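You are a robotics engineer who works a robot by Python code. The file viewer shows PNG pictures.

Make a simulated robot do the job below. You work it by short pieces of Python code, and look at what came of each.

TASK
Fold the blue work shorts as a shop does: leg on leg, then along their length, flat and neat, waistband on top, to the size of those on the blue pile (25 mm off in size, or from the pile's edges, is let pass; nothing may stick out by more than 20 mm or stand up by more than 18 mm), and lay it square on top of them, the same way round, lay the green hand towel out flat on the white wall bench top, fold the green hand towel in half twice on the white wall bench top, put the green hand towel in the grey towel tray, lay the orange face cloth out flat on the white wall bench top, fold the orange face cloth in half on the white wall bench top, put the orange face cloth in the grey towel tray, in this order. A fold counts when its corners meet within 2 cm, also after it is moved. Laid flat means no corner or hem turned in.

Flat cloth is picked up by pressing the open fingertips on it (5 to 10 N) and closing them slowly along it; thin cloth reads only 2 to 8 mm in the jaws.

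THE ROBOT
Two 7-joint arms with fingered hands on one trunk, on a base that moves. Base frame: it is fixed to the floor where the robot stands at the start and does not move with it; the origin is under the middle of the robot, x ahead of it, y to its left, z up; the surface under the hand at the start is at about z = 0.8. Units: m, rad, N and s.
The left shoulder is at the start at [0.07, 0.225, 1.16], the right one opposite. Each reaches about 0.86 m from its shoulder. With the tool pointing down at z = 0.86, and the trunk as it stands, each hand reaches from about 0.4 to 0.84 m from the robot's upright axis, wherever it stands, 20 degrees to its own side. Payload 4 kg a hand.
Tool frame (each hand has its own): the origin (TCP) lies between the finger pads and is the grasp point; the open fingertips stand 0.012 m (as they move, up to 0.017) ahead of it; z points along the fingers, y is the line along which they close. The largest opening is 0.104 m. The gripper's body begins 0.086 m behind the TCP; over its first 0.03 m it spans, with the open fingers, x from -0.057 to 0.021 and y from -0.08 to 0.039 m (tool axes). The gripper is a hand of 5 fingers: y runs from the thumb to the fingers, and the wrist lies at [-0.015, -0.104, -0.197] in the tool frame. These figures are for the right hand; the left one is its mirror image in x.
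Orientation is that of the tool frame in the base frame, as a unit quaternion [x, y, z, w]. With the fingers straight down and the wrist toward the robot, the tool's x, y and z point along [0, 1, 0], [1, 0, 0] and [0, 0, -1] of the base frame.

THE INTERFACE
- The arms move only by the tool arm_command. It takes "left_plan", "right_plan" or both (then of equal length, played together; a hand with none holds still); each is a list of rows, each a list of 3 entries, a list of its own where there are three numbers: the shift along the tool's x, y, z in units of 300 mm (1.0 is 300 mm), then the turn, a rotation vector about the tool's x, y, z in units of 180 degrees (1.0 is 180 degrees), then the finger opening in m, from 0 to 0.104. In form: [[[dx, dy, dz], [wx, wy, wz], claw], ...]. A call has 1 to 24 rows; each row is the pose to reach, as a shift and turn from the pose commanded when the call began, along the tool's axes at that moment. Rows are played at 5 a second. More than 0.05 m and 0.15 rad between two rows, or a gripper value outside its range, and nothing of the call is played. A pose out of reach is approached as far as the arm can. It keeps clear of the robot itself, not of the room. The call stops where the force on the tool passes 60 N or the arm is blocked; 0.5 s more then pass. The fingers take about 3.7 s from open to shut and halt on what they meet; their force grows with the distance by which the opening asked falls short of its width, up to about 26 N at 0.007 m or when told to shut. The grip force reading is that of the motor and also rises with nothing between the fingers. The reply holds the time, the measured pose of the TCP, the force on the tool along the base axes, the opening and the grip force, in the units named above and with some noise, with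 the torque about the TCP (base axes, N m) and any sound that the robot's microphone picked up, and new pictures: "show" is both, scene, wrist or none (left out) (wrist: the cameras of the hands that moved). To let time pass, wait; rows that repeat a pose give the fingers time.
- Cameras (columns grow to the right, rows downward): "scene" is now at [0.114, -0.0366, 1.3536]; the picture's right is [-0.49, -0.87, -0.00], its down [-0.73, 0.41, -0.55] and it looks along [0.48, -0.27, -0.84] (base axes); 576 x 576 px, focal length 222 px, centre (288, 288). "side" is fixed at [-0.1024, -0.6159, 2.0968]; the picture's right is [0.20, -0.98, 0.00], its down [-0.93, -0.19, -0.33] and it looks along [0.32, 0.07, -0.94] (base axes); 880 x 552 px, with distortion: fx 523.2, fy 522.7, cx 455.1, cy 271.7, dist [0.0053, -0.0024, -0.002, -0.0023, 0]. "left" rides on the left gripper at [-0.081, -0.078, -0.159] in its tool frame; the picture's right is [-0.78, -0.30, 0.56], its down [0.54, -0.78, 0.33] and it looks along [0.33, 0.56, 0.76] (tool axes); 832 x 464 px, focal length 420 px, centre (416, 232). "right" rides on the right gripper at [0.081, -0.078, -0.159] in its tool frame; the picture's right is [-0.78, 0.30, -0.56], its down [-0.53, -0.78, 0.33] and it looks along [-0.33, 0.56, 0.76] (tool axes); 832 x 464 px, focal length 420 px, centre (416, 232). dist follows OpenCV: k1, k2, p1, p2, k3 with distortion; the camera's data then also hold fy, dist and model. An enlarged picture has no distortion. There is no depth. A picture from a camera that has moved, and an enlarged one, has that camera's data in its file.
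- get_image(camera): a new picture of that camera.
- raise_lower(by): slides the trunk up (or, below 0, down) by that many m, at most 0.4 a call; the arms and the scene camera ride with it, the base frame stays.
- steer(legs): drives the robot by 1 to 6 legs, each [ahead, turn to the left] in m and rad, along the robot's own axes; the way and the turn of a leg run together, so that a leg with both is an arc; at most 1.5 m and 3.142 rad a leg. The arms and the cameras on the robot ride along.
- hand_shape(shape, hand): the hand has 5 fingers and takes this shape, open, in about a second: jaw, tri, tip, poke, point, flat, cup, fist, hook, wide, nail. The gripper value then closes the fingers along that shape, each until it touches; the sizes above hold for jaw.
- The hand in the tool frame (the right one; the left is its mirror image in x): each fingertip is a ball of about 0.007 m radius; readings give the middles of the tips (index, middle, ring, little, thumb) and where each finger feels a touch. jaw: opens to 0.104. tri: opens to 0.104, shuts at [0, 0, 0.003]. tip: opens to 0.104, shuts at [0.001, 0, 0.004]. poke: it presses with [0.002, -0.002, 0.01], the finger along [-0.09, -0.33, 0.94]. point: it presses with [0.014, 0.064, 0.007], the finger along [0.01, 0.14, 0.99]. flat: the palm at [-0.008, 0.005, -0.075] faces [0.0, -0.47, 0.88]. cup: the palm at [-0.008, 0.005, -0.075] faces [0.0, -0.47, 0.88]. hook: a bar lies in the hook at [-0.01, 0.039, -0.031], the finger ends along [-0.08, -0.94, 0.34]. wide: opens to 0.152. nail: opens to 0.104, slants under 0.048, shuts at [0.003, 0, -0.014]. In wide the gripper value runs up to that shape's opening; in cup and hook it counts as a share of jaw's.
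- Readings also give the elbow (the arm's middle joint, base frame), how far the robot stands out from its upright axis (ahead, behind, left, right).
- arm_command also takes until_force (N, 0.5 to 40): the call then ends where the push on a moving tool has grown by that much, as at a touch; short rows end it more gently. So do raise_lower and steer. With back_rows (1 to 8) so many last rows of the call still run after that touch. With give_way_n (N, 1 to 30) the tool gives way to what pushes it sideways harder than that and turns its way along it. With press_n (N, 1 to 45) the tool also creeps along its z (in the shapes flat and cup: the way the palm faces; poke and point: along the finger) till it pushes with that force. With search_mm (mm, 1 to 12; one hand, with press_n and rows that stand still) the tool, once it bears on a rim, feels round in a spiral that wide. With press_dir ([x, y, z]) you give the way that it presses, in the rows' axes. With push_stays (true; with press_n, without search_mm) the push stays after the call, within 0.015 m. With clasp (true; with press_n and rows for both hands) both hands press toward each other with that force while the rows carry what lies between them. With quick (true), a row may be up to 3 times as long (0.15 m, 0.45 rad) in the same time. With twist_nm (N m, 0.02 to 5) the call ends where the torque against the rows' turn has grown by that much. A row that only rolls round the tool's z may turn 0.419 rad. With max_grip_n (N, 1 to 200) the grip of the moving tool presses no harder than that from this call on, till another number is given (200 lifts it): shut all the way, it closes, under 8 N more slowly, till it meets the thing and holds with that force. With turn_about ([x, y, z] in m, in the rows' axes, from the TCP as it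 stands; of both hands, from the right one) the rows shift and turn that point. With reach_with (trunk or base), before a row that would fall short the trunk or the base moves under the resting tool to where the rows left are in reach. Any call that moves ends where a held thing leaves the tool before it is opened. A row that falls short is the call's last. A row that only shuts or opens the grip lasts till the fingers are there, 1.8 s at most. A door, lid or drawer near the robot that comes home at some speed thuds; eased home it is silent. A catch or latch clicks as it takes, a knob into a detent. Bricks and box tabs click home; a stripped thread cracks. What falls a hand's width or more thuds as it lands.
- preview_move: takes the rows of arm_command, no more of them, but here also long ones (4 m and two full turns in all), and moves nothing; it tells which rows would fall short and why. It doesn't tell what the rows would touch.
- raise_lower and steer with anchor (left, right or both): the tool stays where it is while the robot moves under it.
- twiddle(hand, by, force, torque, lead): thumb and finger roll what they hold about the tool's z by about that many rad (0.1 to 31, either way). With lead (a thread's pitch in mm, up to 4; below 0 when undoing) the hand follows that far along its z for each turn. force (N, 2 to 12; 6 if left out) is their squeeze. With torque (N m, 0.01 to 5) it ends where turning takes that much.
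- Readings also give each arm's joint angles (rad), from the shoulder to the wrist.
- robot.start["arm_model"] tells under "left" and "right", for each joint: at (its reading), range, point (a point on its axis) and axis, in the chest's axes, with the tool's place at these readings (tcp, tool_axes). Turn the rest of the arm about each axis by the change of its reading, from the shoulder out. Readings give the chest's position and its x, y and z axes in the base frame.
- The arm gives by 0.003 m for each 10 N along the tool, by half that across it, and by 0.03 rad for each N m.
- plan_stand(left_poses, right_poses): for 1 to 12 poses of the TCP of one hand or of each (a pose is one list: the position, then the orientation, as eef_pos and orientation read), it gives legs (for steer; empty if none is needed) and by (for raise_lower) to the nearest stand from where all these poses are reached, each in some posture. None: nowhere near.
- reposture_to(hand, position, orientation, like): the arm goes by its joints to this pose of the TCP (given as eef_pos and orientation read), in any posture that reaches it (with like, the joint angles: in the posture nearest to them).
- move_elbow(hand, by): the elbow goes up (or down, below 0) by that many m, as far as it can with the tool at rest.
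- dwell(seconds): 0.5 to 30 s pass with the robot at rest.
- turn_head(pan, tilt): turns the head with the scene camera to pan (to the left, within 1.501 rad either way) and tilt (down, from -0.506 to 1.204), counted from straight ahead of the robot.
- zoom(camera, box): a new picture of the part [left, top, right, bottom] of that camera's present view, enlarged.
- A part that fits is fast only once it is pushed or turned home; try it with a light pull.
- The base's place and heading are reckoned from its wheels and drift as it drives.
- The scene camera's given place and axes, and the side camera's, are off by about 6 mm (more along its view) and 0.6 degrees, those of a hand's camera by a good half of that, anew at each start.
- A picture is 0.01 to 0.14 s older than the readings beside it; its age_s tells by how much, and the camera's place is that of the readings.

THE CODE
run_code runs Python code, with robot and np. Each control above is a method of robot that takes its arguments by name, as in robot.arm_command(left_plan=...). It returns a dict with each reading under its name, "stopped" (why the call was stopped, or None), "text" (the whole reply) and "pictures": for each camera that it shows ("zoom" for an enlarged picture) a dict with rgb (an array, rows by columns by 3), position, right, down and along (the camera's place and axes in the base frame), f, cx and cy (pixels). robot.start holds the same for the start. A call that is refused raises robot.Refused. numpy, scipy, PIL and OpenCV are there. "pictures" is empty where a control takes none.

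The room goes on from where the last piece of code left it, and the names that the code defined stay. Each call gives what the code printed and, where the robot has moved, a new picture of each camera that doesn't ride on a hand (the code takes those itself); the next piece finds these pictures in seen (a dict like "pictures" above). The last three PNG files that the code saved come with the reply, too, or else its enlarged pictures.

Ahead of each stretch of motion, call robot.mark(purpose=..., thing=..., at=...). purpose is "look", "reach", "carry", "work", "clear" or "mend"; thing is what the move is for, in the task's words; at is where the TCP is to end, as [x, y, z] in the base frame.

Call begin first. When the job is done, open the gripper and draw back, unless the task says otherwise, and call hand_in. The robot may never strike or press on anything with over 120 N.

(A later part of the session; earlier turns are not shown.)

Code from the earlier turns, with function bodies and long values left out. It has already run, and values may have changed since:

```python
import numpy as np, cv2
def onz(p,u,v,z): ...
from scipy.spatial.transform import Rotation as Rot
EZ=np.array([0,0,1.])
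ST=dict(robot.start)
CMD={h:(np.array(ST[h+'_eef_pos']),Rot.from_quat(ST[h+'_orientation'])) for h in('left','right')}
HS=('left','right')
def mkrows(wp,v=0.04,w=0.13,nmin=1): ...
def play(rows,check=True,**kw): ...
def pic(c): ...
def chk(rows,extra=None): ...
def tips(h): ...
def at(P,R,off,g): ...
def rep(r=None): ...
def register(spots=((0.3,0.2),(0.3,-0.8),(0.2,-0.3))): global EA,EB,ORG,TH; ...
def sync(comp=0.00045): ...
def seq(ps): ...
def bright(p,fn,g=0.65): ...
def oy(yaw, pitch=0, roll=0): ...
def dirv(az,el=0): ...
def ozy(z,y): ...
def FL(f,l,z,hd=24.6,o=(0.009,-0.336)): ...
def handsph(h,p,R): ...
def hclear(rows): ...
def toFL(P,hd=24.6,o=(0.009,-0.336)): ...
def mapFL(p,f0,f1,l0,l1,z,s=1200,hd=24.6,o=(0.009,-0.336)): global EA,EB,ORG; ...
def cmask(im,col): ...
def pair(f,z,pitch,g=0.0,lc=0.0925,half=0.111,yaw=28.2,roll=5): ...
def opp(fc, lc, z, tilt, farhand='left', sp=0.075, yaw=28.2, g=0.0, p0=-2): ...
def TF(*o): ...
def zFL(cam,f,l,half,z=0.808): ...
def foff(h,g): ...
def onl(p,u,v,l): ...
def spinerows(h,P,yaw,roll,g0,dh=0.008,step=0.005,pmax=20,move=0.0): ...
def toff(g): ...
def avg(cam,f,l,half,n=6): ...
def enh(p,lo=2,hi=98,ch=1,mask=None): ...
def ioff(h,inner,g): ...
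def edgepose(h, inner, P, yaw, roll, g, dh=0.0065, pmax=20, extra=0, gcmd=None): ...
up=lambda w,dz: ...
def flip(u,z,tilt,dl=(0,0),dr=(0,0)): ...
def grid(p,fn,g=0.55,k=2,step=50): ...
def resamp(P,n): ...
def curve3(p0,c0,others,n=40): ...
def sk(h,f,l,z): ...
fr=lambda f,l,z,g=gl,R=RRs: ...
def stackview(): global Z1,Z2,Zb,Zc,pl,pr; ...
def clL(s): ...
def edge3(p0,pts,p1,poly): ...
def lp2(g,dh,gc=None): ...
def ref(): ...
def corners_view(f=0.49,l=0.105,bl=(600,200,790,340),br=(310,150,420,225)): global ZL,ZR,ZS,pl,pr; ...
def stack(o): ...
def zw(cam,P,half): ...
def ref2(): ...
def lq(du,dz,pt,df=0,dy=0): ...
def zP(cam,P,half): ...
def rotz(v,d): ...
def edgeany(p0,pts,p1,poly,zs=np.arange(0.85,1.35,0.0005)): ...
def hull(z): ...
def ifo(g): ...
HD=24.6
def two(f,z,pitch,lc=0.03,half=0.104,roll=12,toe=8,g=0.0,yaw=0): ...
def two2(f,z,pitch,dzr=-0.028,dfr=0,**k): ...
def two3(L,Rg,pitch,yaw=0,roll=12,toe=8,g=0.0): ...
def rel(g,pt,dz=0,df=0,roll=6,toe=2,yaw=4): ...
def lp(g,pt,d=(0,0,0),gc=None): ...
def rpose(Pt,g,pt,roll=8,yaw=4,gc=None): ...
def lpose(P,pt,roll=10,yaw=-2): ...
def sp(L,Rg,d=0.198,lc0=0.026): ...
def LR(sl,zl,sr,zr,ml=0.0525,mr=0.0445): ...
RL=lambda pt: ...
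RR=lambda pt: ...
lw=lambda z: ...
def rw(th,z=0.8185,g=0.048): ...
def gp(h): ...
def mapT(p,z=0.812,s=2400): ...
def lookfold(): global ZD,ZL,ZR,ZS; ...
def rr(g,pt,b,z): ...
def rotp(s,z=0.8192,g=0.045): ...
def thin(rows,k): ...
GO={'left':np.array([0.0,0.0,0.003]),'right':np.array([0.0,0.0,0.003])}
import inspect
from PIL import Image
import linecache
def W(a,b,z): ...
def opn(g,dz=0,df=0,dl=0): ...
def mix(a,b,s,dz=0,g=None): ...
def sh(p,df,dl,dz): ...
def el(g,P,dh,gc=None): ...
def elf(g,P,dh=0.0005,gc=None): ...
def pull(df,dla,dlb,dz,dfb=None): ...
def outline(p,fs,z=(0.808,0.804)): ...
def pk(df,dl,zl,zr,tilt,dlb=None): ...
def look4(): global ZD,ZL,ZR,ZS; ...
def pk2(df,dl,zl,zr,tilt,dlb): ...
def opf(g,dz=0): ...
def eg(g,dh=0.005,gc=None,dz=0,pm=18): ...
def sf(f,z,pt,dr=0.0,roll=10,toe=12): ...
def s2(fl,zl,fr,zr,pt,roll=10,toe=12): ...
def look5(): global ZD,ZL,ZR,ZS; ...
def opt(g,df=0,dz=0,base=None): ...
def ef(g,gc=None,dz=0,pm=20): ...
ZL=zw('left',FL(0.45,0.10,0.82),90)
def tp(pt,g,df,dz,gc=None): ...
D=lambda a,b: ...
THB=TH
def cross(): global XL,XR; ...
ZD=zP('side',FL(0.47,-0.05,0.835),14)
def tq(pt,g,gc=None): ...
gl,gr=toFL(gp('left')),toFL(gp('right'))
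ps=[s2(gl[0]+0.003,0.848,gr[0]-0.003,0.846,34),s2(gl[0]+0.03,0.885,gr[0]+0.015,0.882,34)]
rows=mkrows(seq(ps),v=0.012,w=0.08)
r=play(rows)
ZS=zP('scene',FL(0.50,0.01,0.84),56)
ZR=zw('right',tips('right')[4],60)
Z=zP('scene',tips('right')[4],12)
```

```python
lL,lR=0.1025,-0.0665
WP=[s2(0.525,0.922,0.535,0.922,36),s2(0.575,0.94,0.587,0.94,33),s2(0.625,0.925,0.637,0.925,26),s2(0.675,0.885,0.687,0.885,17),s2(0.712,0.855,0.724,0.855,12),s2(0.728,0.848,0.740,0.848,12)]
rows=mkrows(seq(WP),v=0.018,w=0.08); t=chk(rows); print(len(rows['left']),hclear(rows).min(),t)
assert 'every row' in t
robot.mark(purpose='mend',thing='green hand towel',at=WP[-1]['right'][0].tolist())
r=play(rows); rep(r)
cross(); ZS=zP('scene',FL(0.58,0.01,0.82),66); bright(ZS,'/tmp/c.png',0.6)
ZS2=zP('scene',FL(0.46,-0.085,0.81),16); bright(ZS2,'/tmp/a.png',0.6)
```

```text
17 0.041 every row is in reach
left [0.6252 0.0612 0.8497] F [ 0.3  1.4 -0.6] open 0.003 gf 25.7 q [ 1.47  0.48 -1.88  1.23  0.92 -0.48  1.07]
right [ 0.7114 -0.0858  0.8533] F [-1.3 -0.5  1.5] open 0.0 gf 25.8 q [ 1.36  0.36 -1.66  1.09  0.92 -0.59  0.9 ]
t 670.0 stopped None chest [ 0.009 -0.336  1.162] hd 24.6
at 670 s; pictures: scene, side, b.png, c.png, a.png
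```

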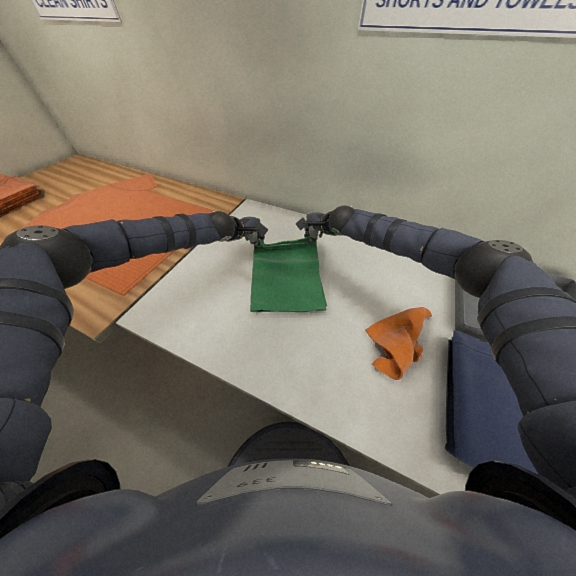

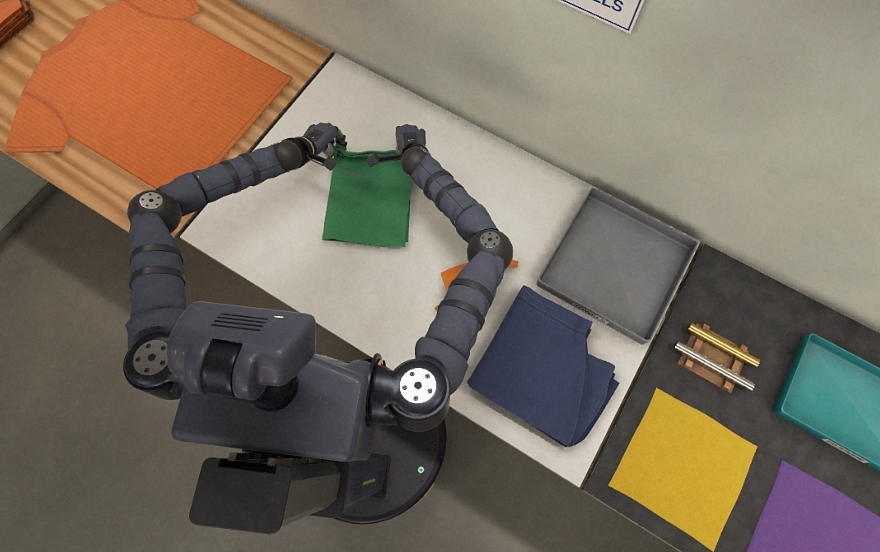

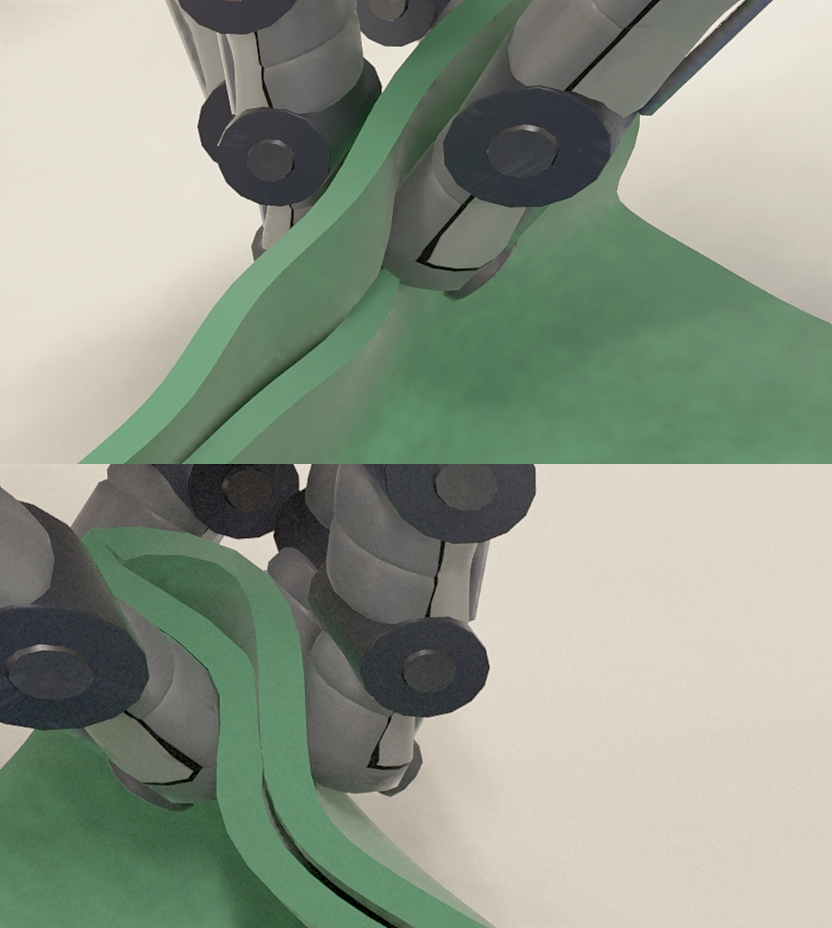

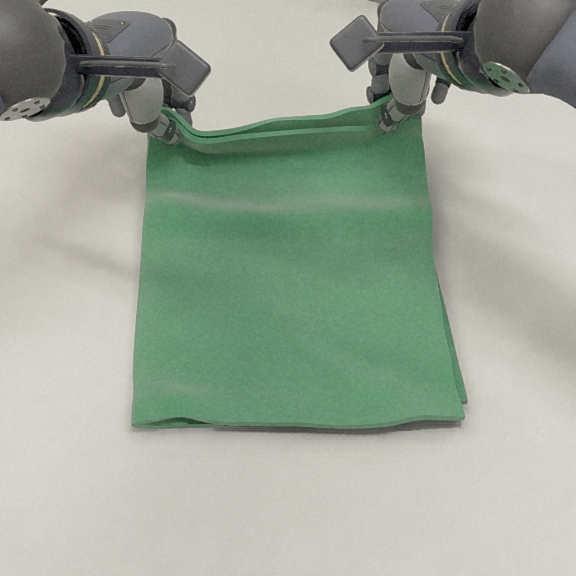

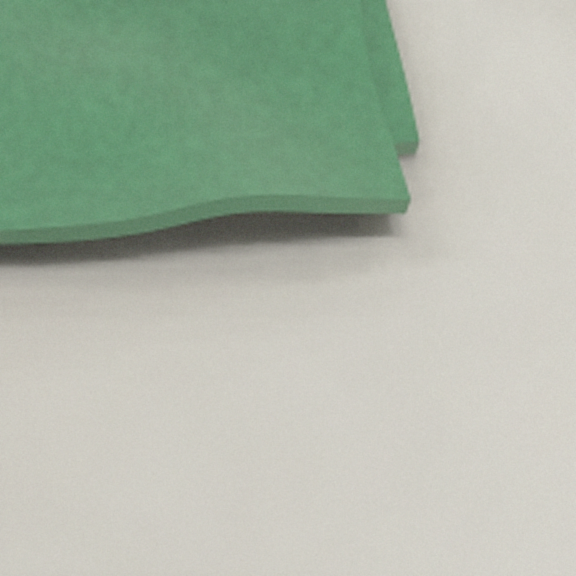

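```python
Ai=toFL(onz(ZS2,408,204,0.809)); Ao=toFL(onz(ZS2,417,147,0.802)); Al=toFL(onz(ZS,132,426,0.806)); print(Ai.round(4),Ao.round(4),Al.round(4))
lR=(Ai[1]+Ao[1])/2+0.029; lL=lR+0.169; print(lL,lR)
def s3(s,z,pt,dl=0.004): return s2(Al[0]+s+dl,z-0.001,Ao[0]+s,z,pt)
WP=[s3(0.215,0.885,20),s3(0.175,0.922,30),s3(0.135,0.936,38),s3(0.10,0.921,40),s3(0.065,0.896,40),s3(0.036,0.868,39),s3(0.018,0.847,38)]
rows=mkrows(seq(WP),v=0.016,w=0.08); t=chk(rows); print(len(rows['left']),hclear(rows).min(),t)
assert 'every row' in t
robot.mark(purpose='work',thing='green hand towel',at=WP[-1]['right'][0].tolist())
r=play(rows); rep(r)
def look6():
    global ZS,ZD,ZL,ZR
    ZS=zP('scene',FL(0.55,0.01,0.83),52); bright(ZS,'/tmp/b.png',0.6)
    ZD=zP('side',FL(0.55,0.01,0.83),46); Image.fromarray(mapFL(ZD,0.44,0.68,-0.15,0.17,0.82,2700)).save('/tmp/c.png')
    ZL=pic('left'); ZR=pic('right'); bright({'rgb':np.vstack([ZL['rgb'],ZR['rgb']])},'/tmp/a.png',0.6)
look6()
```

```text
[ 0.479  -0.1069  0.809 ] [ 0.496  -0.1113  0.802 ] [0.4738 0.1159 0.806 ]
0.08889250966630348 -0.08010749033369653
19 0.049 every row is in reach
left [ 0.4187 -0.0483  0.8456] F [0.7 1.3 1.2] open 0.0019 gf 25.8 q [ 0.99  0.83 -1.78  2.2  -0.51 -1.18  1.74]
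right [ 0.5093 -0.1937  0.853 ] F [-0.3  0.1  1.1] open 0.0 gf 26.2 q [ 0.88  0.79 -1.59  2.15 -0.45 -1.12  1.61]
t 674.2 stopped None chest [ 0.009 -0.336  1.163] hd 24.6
at 674 s; pictures: scene, side, b.png, c.png, a.png
```

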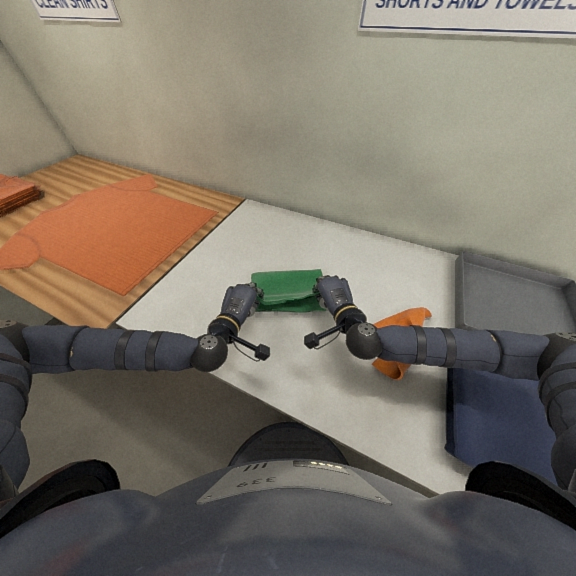

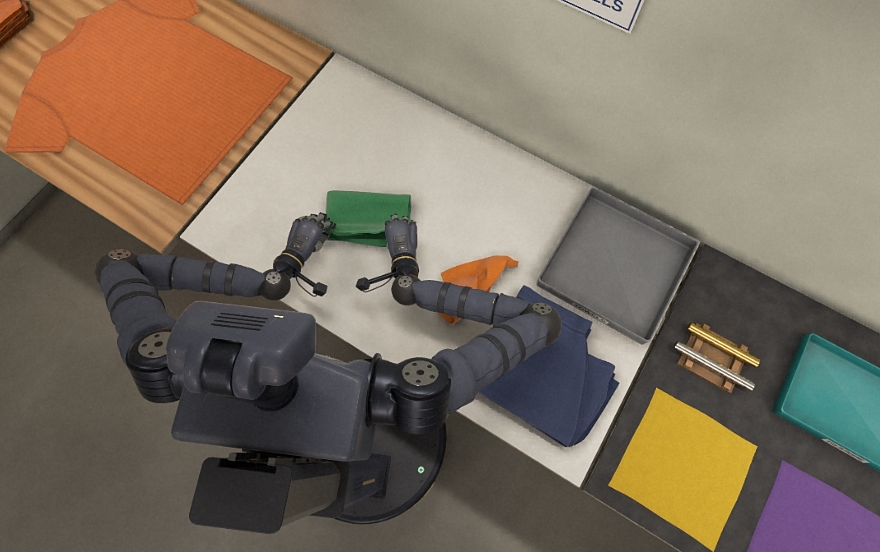

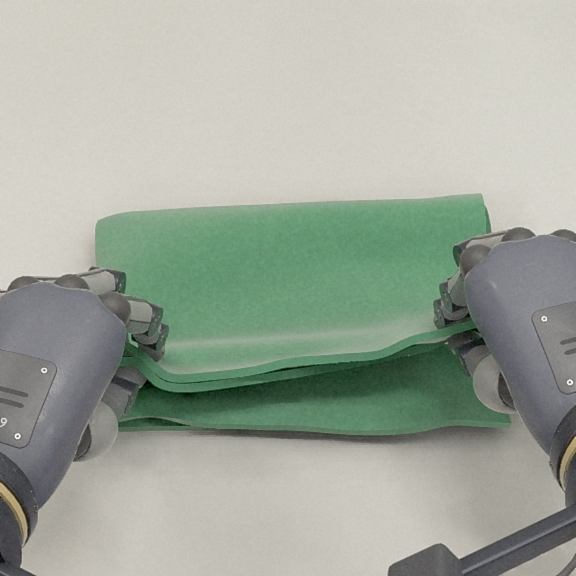

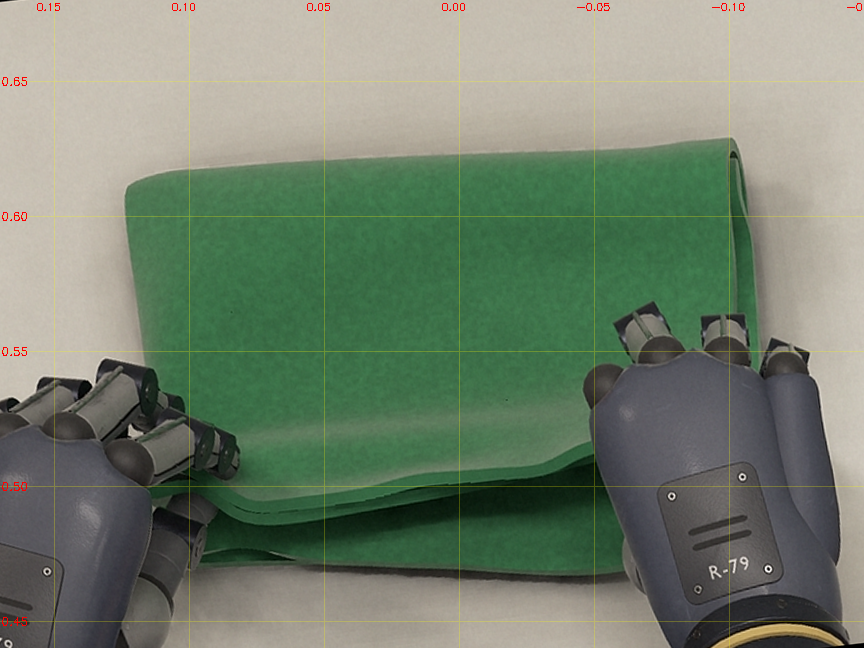

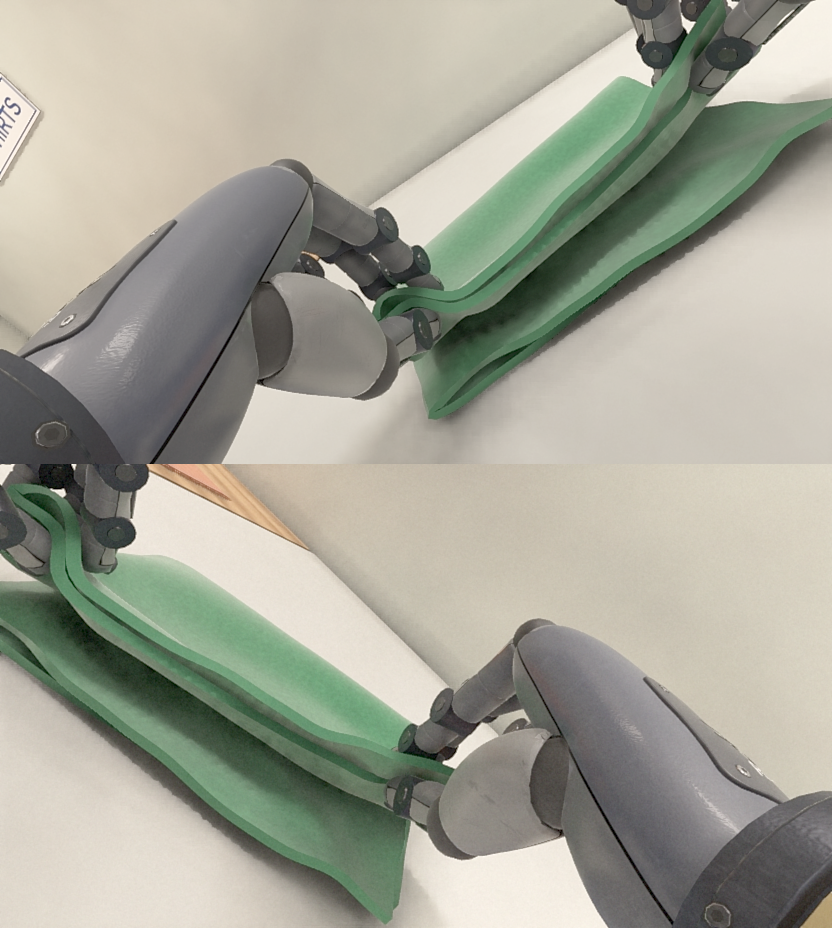

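```python
WP=[s2(0.486,0.838,0.507,0.838,38),s2(0.481,0.832,0.502,0.831,38)]
rows=mkrows(seq(WP),v=0.007,w=0.08)
base=WP[-1]
ps=[opt(*a,base=base) for a in ((0.007,0,-0.001),(0.013,0,-0.002),(0.019,0,-0.002),(0.024,-0.002,-0.002),(0.026,-0.010,-0.002),(0.026,-0.022,-0.001),(0.026,-0.036,0.001),(0.026,-0.048,0.008))]
for h in HS: rows[h]+=[p[h] for p in ps]
t=chk(rows); print(len(rows['left']),hclear(rows).min(),t); assert 'every row' in t
r=play(rows); rep(r); print(ST['right_fingertips'])
look6()
```

```text
12 0.045 every row is in reach
left [ 0.371  -0.0722  0.8472] F [-0.6  1.3  0.6] open 0.0247 gf 0.0 q [ 0.94  0.84 -1.85  2.33 -0.61 -1.32  1.73]
right [ 0.4629 -0.2131  0.8522] F [ 0.5  0.4 -0.3] open 0.0243 gf 0.2 q [ 0.81  0.82 -1.63  2.27 -0.54 -1.23  1.6 ]
t 677.1 stopped None chest [ 0.01  -0.336  1.162] hd 24.6
[[0.006, 0.0201, 0.0044], [-0.0111, 0.0204, 0.0038], [-0.0274, 0.0207, -0.0005], [-0.043, 0.022, -0.0121], [-0.0001, -0.0207, 0.0033]]
at 677 s; pictures: scene, side, b.png, c.png, a.png
```

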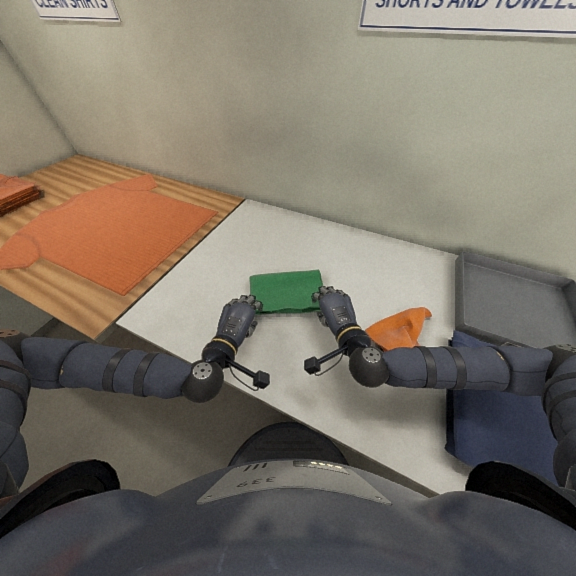

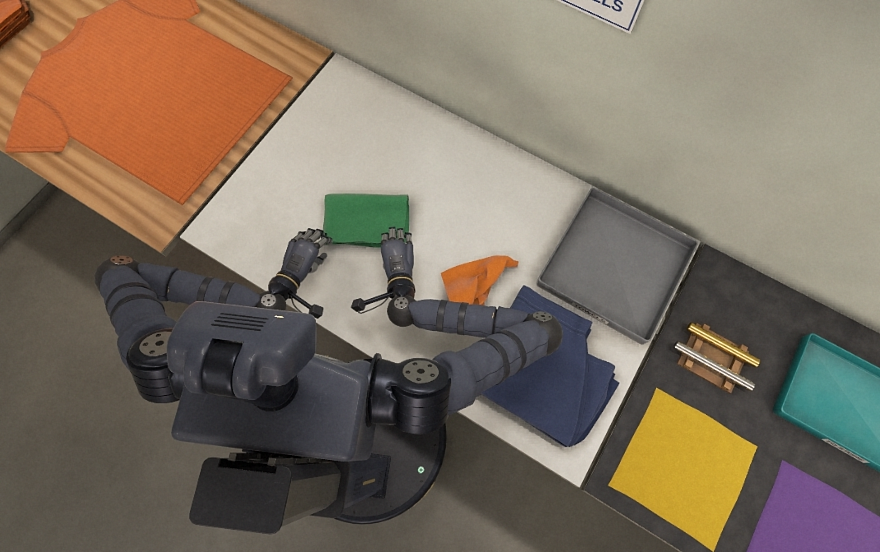

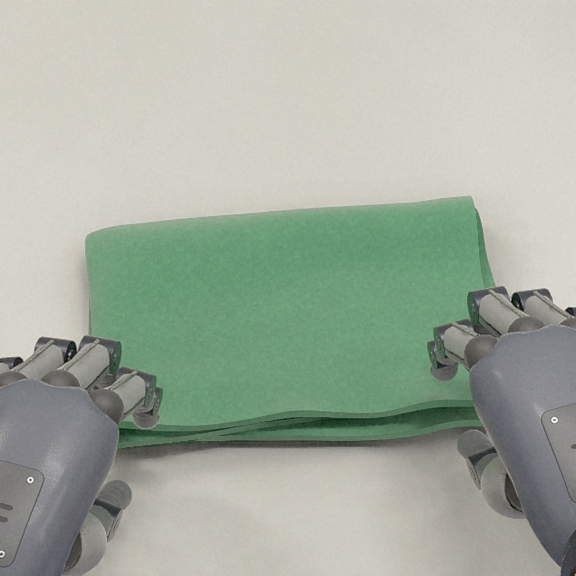

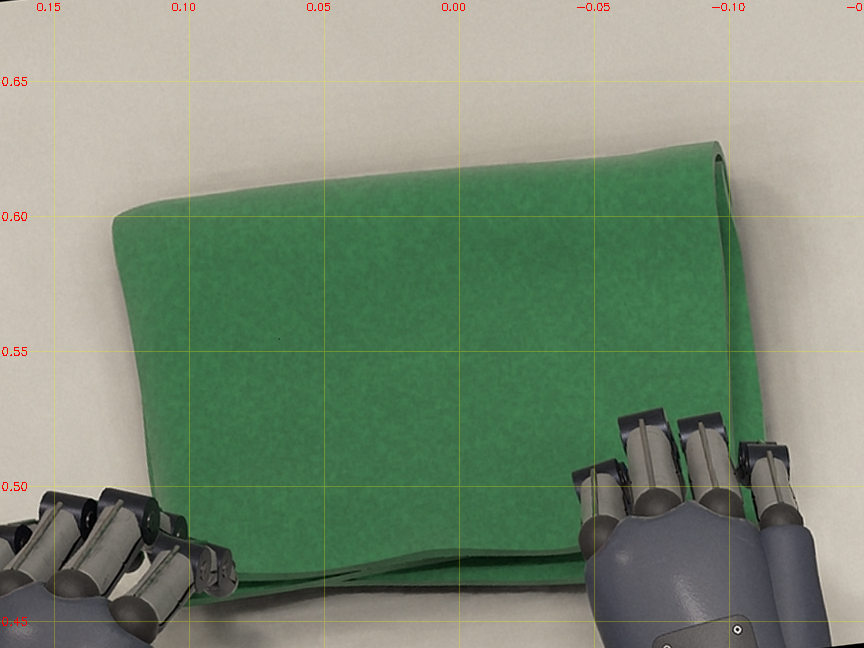

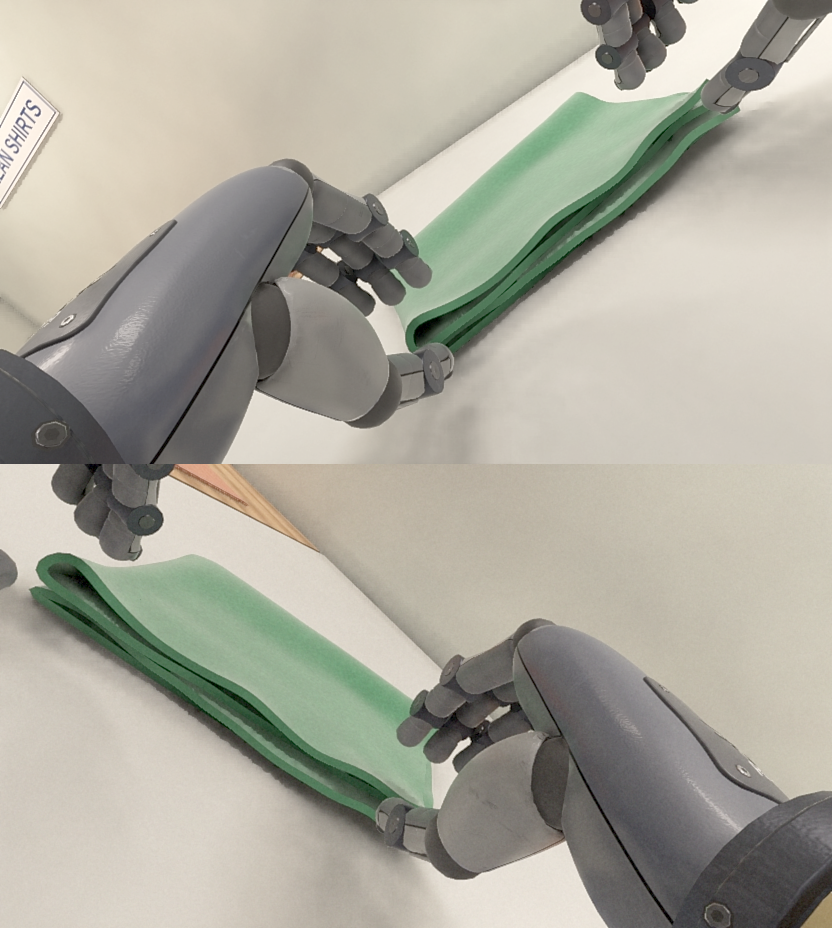

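```python
FC={'left':(FL(0.532,0.135,0.872),oy(HD-75,6,0),0.06),'right':(FL(0.556,-0.125,0.872),oy(HD+85,6,0),0.06)}
w1={h:mix(CMD[h],FC[h],0.3,0.022,0.04) for h in HS}
rows=mkrows(seq([w1,FC]),v=0.025,w=0.13); t=chk(rows); print(len(rows['left']),hclear(rows).min(),t)
assert 'every row' in t and hclear(rows).min()>0.012
robot.mark(purpose='reach',thing='green hand towel',at=FC['right'][0].tolist())
r=play(rows); rep(r)
ZS=zP('scene',FL(0.485,-0.105,0.815),15); bright(ZS,'/tmp/a.png',0.6)
ZR=zw('right',FL(0.485,-0.105,0.815),75); bright(ZR,'/tmp/b.png',0.6)
ZS0=zP('scene',FL(0.54,0.005,0.82),54); bright(ZS0,'/tmp/c.png',0.6)
```

```text
11 0.079 every row is in reach
left [0.4367 0.0086 0.8709] F [-1.6  0.6 -0.1] open 0.0604 gf 0.0 q [ 1.97  0.63 -2.52  1.68 -0.15  0.41  1.66]
right [ 0.5675 -0.2178  0.872 ] F [-0.5  0.2  0.9] open 0.06 gf 0.1 q [ 1.93  0.5  -2.55  1.46  0.03  0.64  1.44]
t 679.8 stopped None chest [ 0.01  -0.336  1.162] hd 24.6
at 680 s; pictures: scene, side, a.png, b.png, c.png
```

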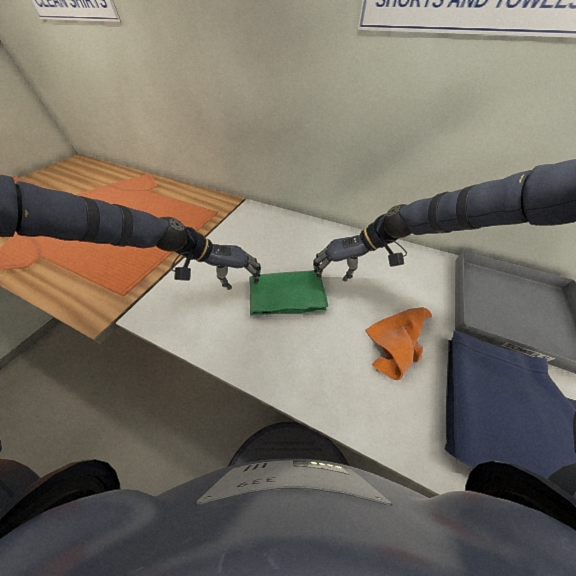

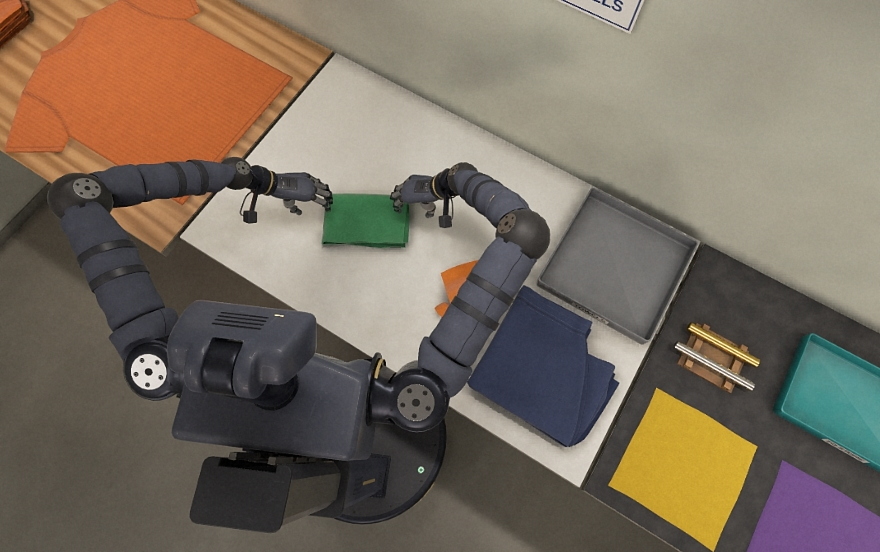

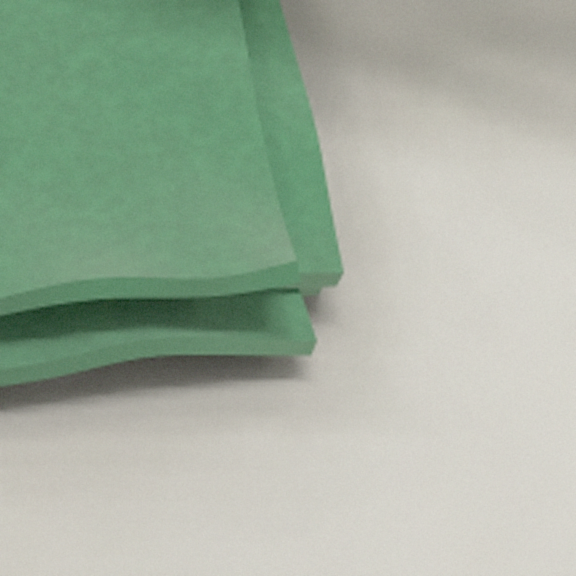

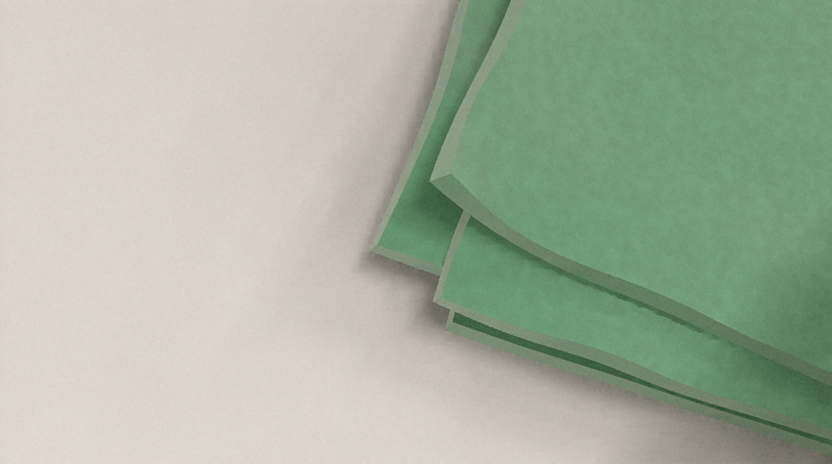

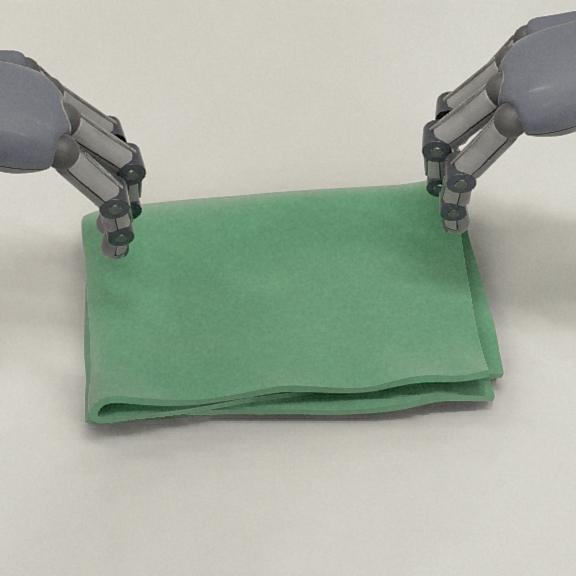

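```python
S3=stack({'Ao':((322,287),None,(448,326)),'Ai':((314,346),None,(373,248)),'Bi':((341,278),None,(437,299)),'Bo':((297,274),None,(440,180))})
for nm,uv,z in [('spine L',(82,220),0.82),('spine mid',(288,192),0.825),('spine R',(430,183),0.825),('A left',(86,421),0.806),('B left',(89,407),0.82),('left mid',(84,320),0.81),('right mid',(483,290),0.815)]: print(nm,toFL(onz(ZS0,*uv,z)).round(4))
ZL=zw('left',FL(0.52,0.115,0.815),170); bright(ZL,'/tmp/a.png',0.6)
ZR2=zw('right',FL(0.55,-0.105,0.815),170); bright(ZR2,'/tmp/b.png',0.6)
```

```text
Ao [ 0.4969 -0.1114  0.7995] [0.0012 0.0012]
Ai [ 0.4796 -0.1072  0.8062] [0.0012 0.0012]
Bi [ 0.4919 -0.1128  0.8103] [0.0013 0.0013]
Bo [ 0.4824 -0.1016  0.8264] [0.0014 0.0014]
{'Ao-Ai': 17.8, 'Ao-Bi': 5.2, 'Ao-Bo': 17.5, 'Ai-Bi': 13.5, 'Ai-Bo': 6.2, 'Bi-Bo': 14.7}
spine L [0.5949 0.1295 0.82  ]
spine mid [0.6132 0.0058 0.825 ]
spine R [ 0.6207 -0.0809  0.825 ]
A left [0.4635 0.1148 0.806 ]
B left [0.4637 0.1113 0.82  ]
left mid [0.5281 0.1224 0.81  ]
right mid [ 0.5463 -0.1073  0.815 ]
at 680 s; pictures: a.png, b.png
```

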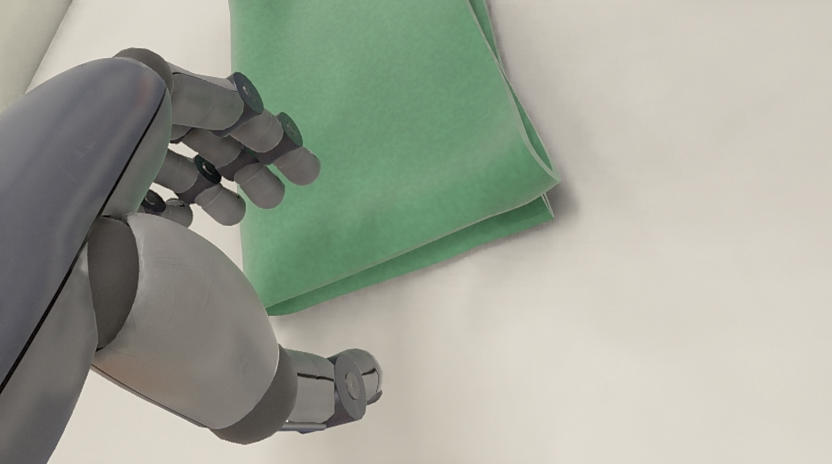

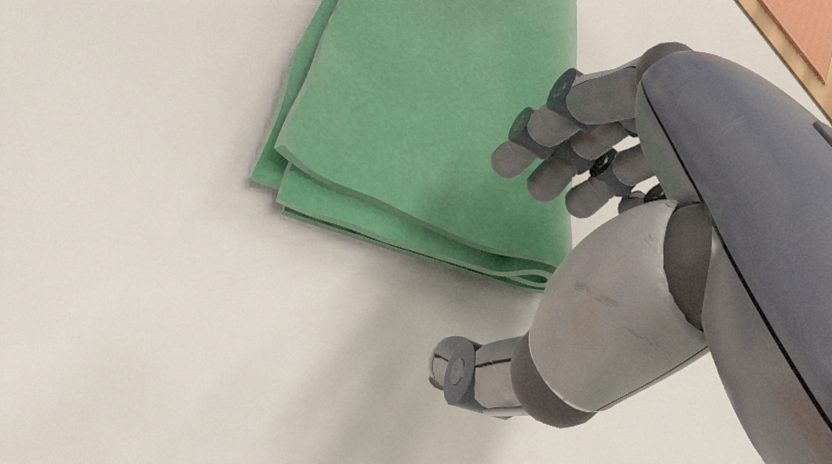

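```python
PY=HD+6.3; eu=dirv(PY); ev=dirv(PY+90)
ML=FL(0.534,0.1228,0); MR=FL(0.553,-0.1055,0)
YW={'left':PY-90,'right':PY+90}
PIN={'left':ML-ev*0.050+eu*0.011+EZ*0.8225,'right':MR+ev*0.050+eu*0.011+EZ*0.8225}
def eh(g,gc=None,dz=0,pm=21,dh=0.0137): return {h:edgepose(h,'f',PIN[h]+EZ*dz,YW[h],0,g,dh=dh,pmax=pm,gcmd=gc) for h in HS}
pre=mkrows(seq([eh(0.052,dz=0.03),eh(0.052,dz=0.007)]),v=0.018,w=0.1)
ex=seq([eh(0.052),eh(0.03),eh(0.01),eh(0.01,dz=0.12)])
print(len(pre['left']),hclear(pre).min(),hclear(ex),chk(pre,ex))
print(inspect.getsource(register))
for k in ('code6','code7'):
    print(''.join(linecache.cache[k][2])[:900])
print({k:ST[k] for k in ST if 'stands' in k or 'robot' in k})
```

```text
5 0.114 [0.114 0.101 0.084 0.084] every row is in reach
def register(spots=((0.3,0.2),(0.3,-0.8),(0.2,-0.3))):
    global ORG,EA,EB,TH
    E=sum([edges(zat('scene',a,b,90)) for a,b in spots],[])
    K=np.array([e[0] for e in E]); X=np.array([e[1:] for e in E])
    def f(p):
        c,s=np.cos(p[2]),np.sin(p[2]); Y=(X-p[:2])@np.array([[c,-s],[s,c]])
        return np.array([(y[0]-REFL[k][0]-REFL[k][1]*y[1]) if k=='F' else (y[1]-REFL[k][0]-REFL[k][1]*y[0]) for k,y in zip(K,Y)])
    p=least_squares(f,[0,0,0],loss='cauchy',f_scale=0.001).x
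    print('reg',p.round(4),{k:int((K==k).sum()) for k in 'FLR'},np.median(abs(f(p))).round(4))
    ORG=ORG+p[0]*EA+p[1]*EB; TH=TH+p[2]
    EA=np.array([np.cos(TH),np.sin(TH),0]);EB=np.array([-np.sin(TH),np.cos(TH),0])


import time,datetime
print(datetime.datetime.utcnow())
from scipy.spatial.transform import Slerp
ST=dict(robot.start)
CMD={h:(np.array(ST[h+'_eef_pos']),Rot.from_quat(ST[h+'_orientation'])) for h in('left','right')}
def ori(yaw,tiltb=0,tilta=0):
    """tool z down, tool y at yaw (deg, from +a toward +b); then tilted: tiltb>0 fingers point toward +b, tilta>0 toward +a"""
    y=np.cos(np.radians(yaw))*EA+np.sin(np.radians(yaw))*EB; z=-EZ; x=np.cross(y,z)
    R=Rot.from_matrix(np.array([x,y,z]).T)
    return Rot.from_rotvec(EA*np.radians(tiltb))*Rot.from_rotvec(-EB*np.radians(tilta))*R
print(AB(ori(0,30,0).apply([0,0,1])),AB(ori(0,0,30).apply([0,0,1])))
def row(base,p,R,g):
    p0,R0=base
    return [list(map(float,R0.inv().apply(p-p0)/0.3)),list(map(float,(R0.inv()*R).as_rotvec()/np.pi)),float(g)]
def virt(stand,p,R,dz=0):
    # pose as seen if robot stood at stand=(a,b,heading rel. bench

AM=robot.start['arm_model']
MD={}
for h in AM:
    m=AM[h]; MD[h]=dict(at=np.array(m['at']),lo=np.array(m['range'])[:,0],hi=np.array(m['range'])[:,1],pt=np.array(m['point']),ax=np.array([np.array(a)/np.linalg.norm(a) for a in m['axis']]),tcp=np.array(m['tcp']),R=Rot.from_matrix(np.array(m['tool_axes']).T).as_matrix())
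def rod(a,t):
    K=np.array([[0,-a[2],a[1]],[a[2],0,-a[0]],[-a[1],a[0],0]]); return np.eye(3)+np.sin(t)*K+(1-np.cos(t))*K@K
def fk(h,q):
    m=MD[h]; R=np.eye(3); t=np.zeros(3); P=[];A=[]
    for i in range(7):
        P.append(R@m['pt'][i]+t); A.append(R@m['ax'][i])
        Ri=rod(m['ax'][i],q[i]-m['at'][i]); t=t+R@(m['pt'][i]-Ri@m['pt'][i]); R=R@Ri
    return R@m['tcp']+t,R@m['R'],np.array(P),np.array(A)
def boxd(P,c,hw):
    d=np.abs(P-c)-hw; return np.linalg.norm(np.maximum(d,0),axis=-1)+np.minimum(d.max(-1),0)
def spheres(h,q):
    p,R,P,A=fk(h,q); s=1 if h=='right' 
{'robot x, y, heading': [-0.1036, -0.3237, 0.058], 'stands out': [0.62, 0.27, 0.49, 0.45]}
at 680 s; pictures: scene, side
```

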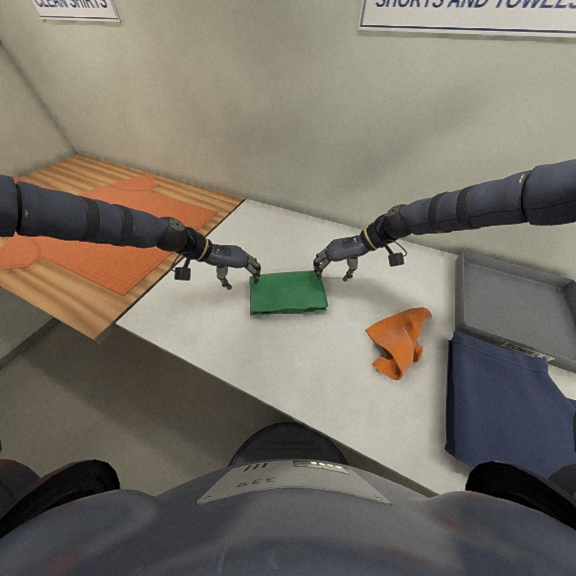

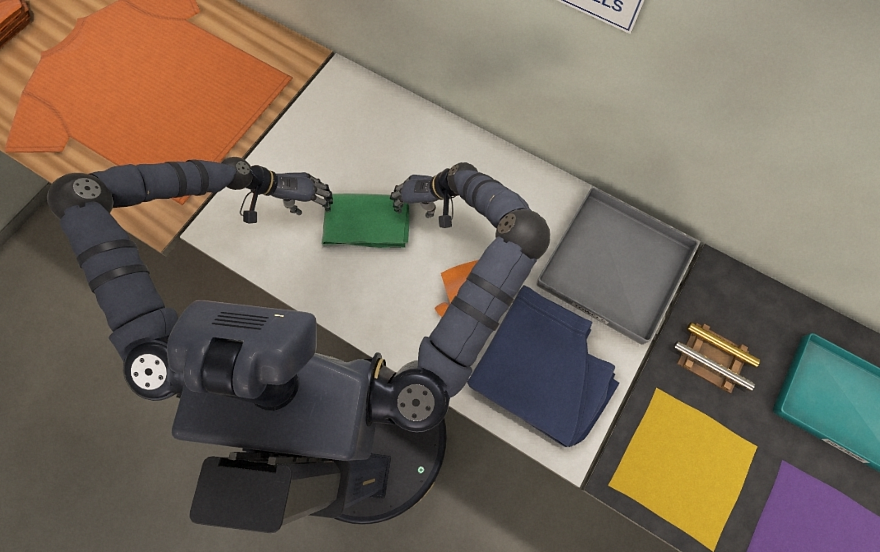

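```python
def traypose(stand,g,z=0.828,ac=0.667,bc=-0.73,pm=16):
    o={}; sa,sb,sh_=stand
    for h,s in (('left',1),('right',-1)):
        da,db=ac+0.011-sa,bc+s*0.063-sb; c,sn=np.cos(np.radians(sh_)),np.sin(np.radians(sh_))
        P=FL(da*c+db*sn,-da*sn+db*c,z)
        o[h]=edgepose(h,'f',P,HD-sh_-s*90,0,g,dh=0.0137,pmax=pm)
    return o
for st in [(0.045,-0.52,0),(0.045,-0.52,-8),(0.045,-0.58,0),(0.045,-0.58,-6),(0.045,-0.64,0)]:
    rows=seq([eh(0.01,dz=0.1),traypose(st,0.01,0.93),traypose(st,0.01),traypose(st,0.052)])
    print(st,chk(rows))
```

```text
(0.045, -0.52, 0) every row is in reach
(0.045, -0.52, -8) right hand would fall short: row 3, 4 (row 3: the arm is stretched; short by 0.068 m and 0.0 rad; the last pose is in reach with the trunk moved by -0.1 m; with reach_with the robot looks for a place from which the rows are in reach)
(0.045, -0.58, 0) every row is in reach
(0.045, -0.58, -6) every row is in reach
(0.045, -0.64, 0) every row is in reach
at 680 s; pictures: scene, side
```

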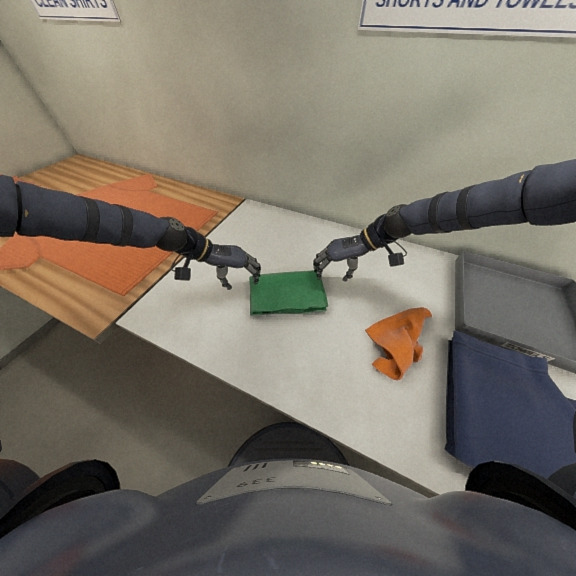

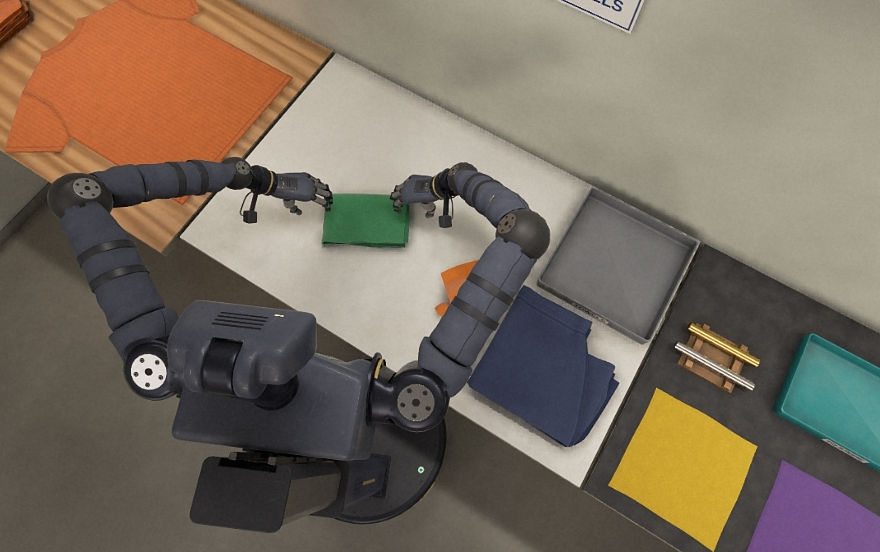

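```python
robot.mark(purpose='reach',thing='green hand towel',at=pre['right'][-1][0].tolist())
for h in HS: pre[h]+=[eh(0.052,dz=0.002)[h],eh(0.052)[h]]
r=play(pre); rep(r)
for h in HS: print(h,np.array([toFL(t) for t in tips(h)]).round(4)[[0,1,2,4]].tolist())
def sides():
    global ZL,ZR,ZS
    ZL=zw('left',tips('left')[4]*0.5+tips('left')[1]*0.5-dirv(HD)*0.02,130); ZR=zw('right',tips('right')[4]*0.5+tips('right')[1]*0.5-dirv(HD)*0.02,130); bright({'rgb':np.vstack([ZL['rgb'],ZR['rgb']])},'/tmp/a.png',0.6)
    ZS=zP('scene',(CMD['left'][0]+CMD['right'][0])/2,58); bright(ZS,'/tmp/b.png',0.6)
sides()
```

```text
left [ 0.4525 -0.0162  0.82  ] F [-0.8  2.   5.1] open 0.0521 gf 0.1 q [ 1.65  0.65 -2.27  1.5  -0.19  0.54  1.47]
right [ 0.5471 -0.1871  0.82  ] F [0.5 0.6 2.4] open 0.0521 gf 0.0 q [ 1.58  0.53 -2.19  1.26 -0.23  0.81  1.39]
t 681.7 stopped None chest [ 0.009 -0.336  1.162] hd 24.6
left [[0.5343, 0.0732, 0.8238], [0.5513, 0.0742, 0.8227], [0.5681, 0.0769, 0.8281], [0.5324, 0.1385, 0.8091]]
right [[0.5424, -0.0565, 0.8236], [0.5583, -0.0549, 0.8237], [0.5747, -0.0526, 0.827], [0.5546, -0.1199, 0.8093]]
at 682 s; pictures: scene, side, a.png, b.png
```

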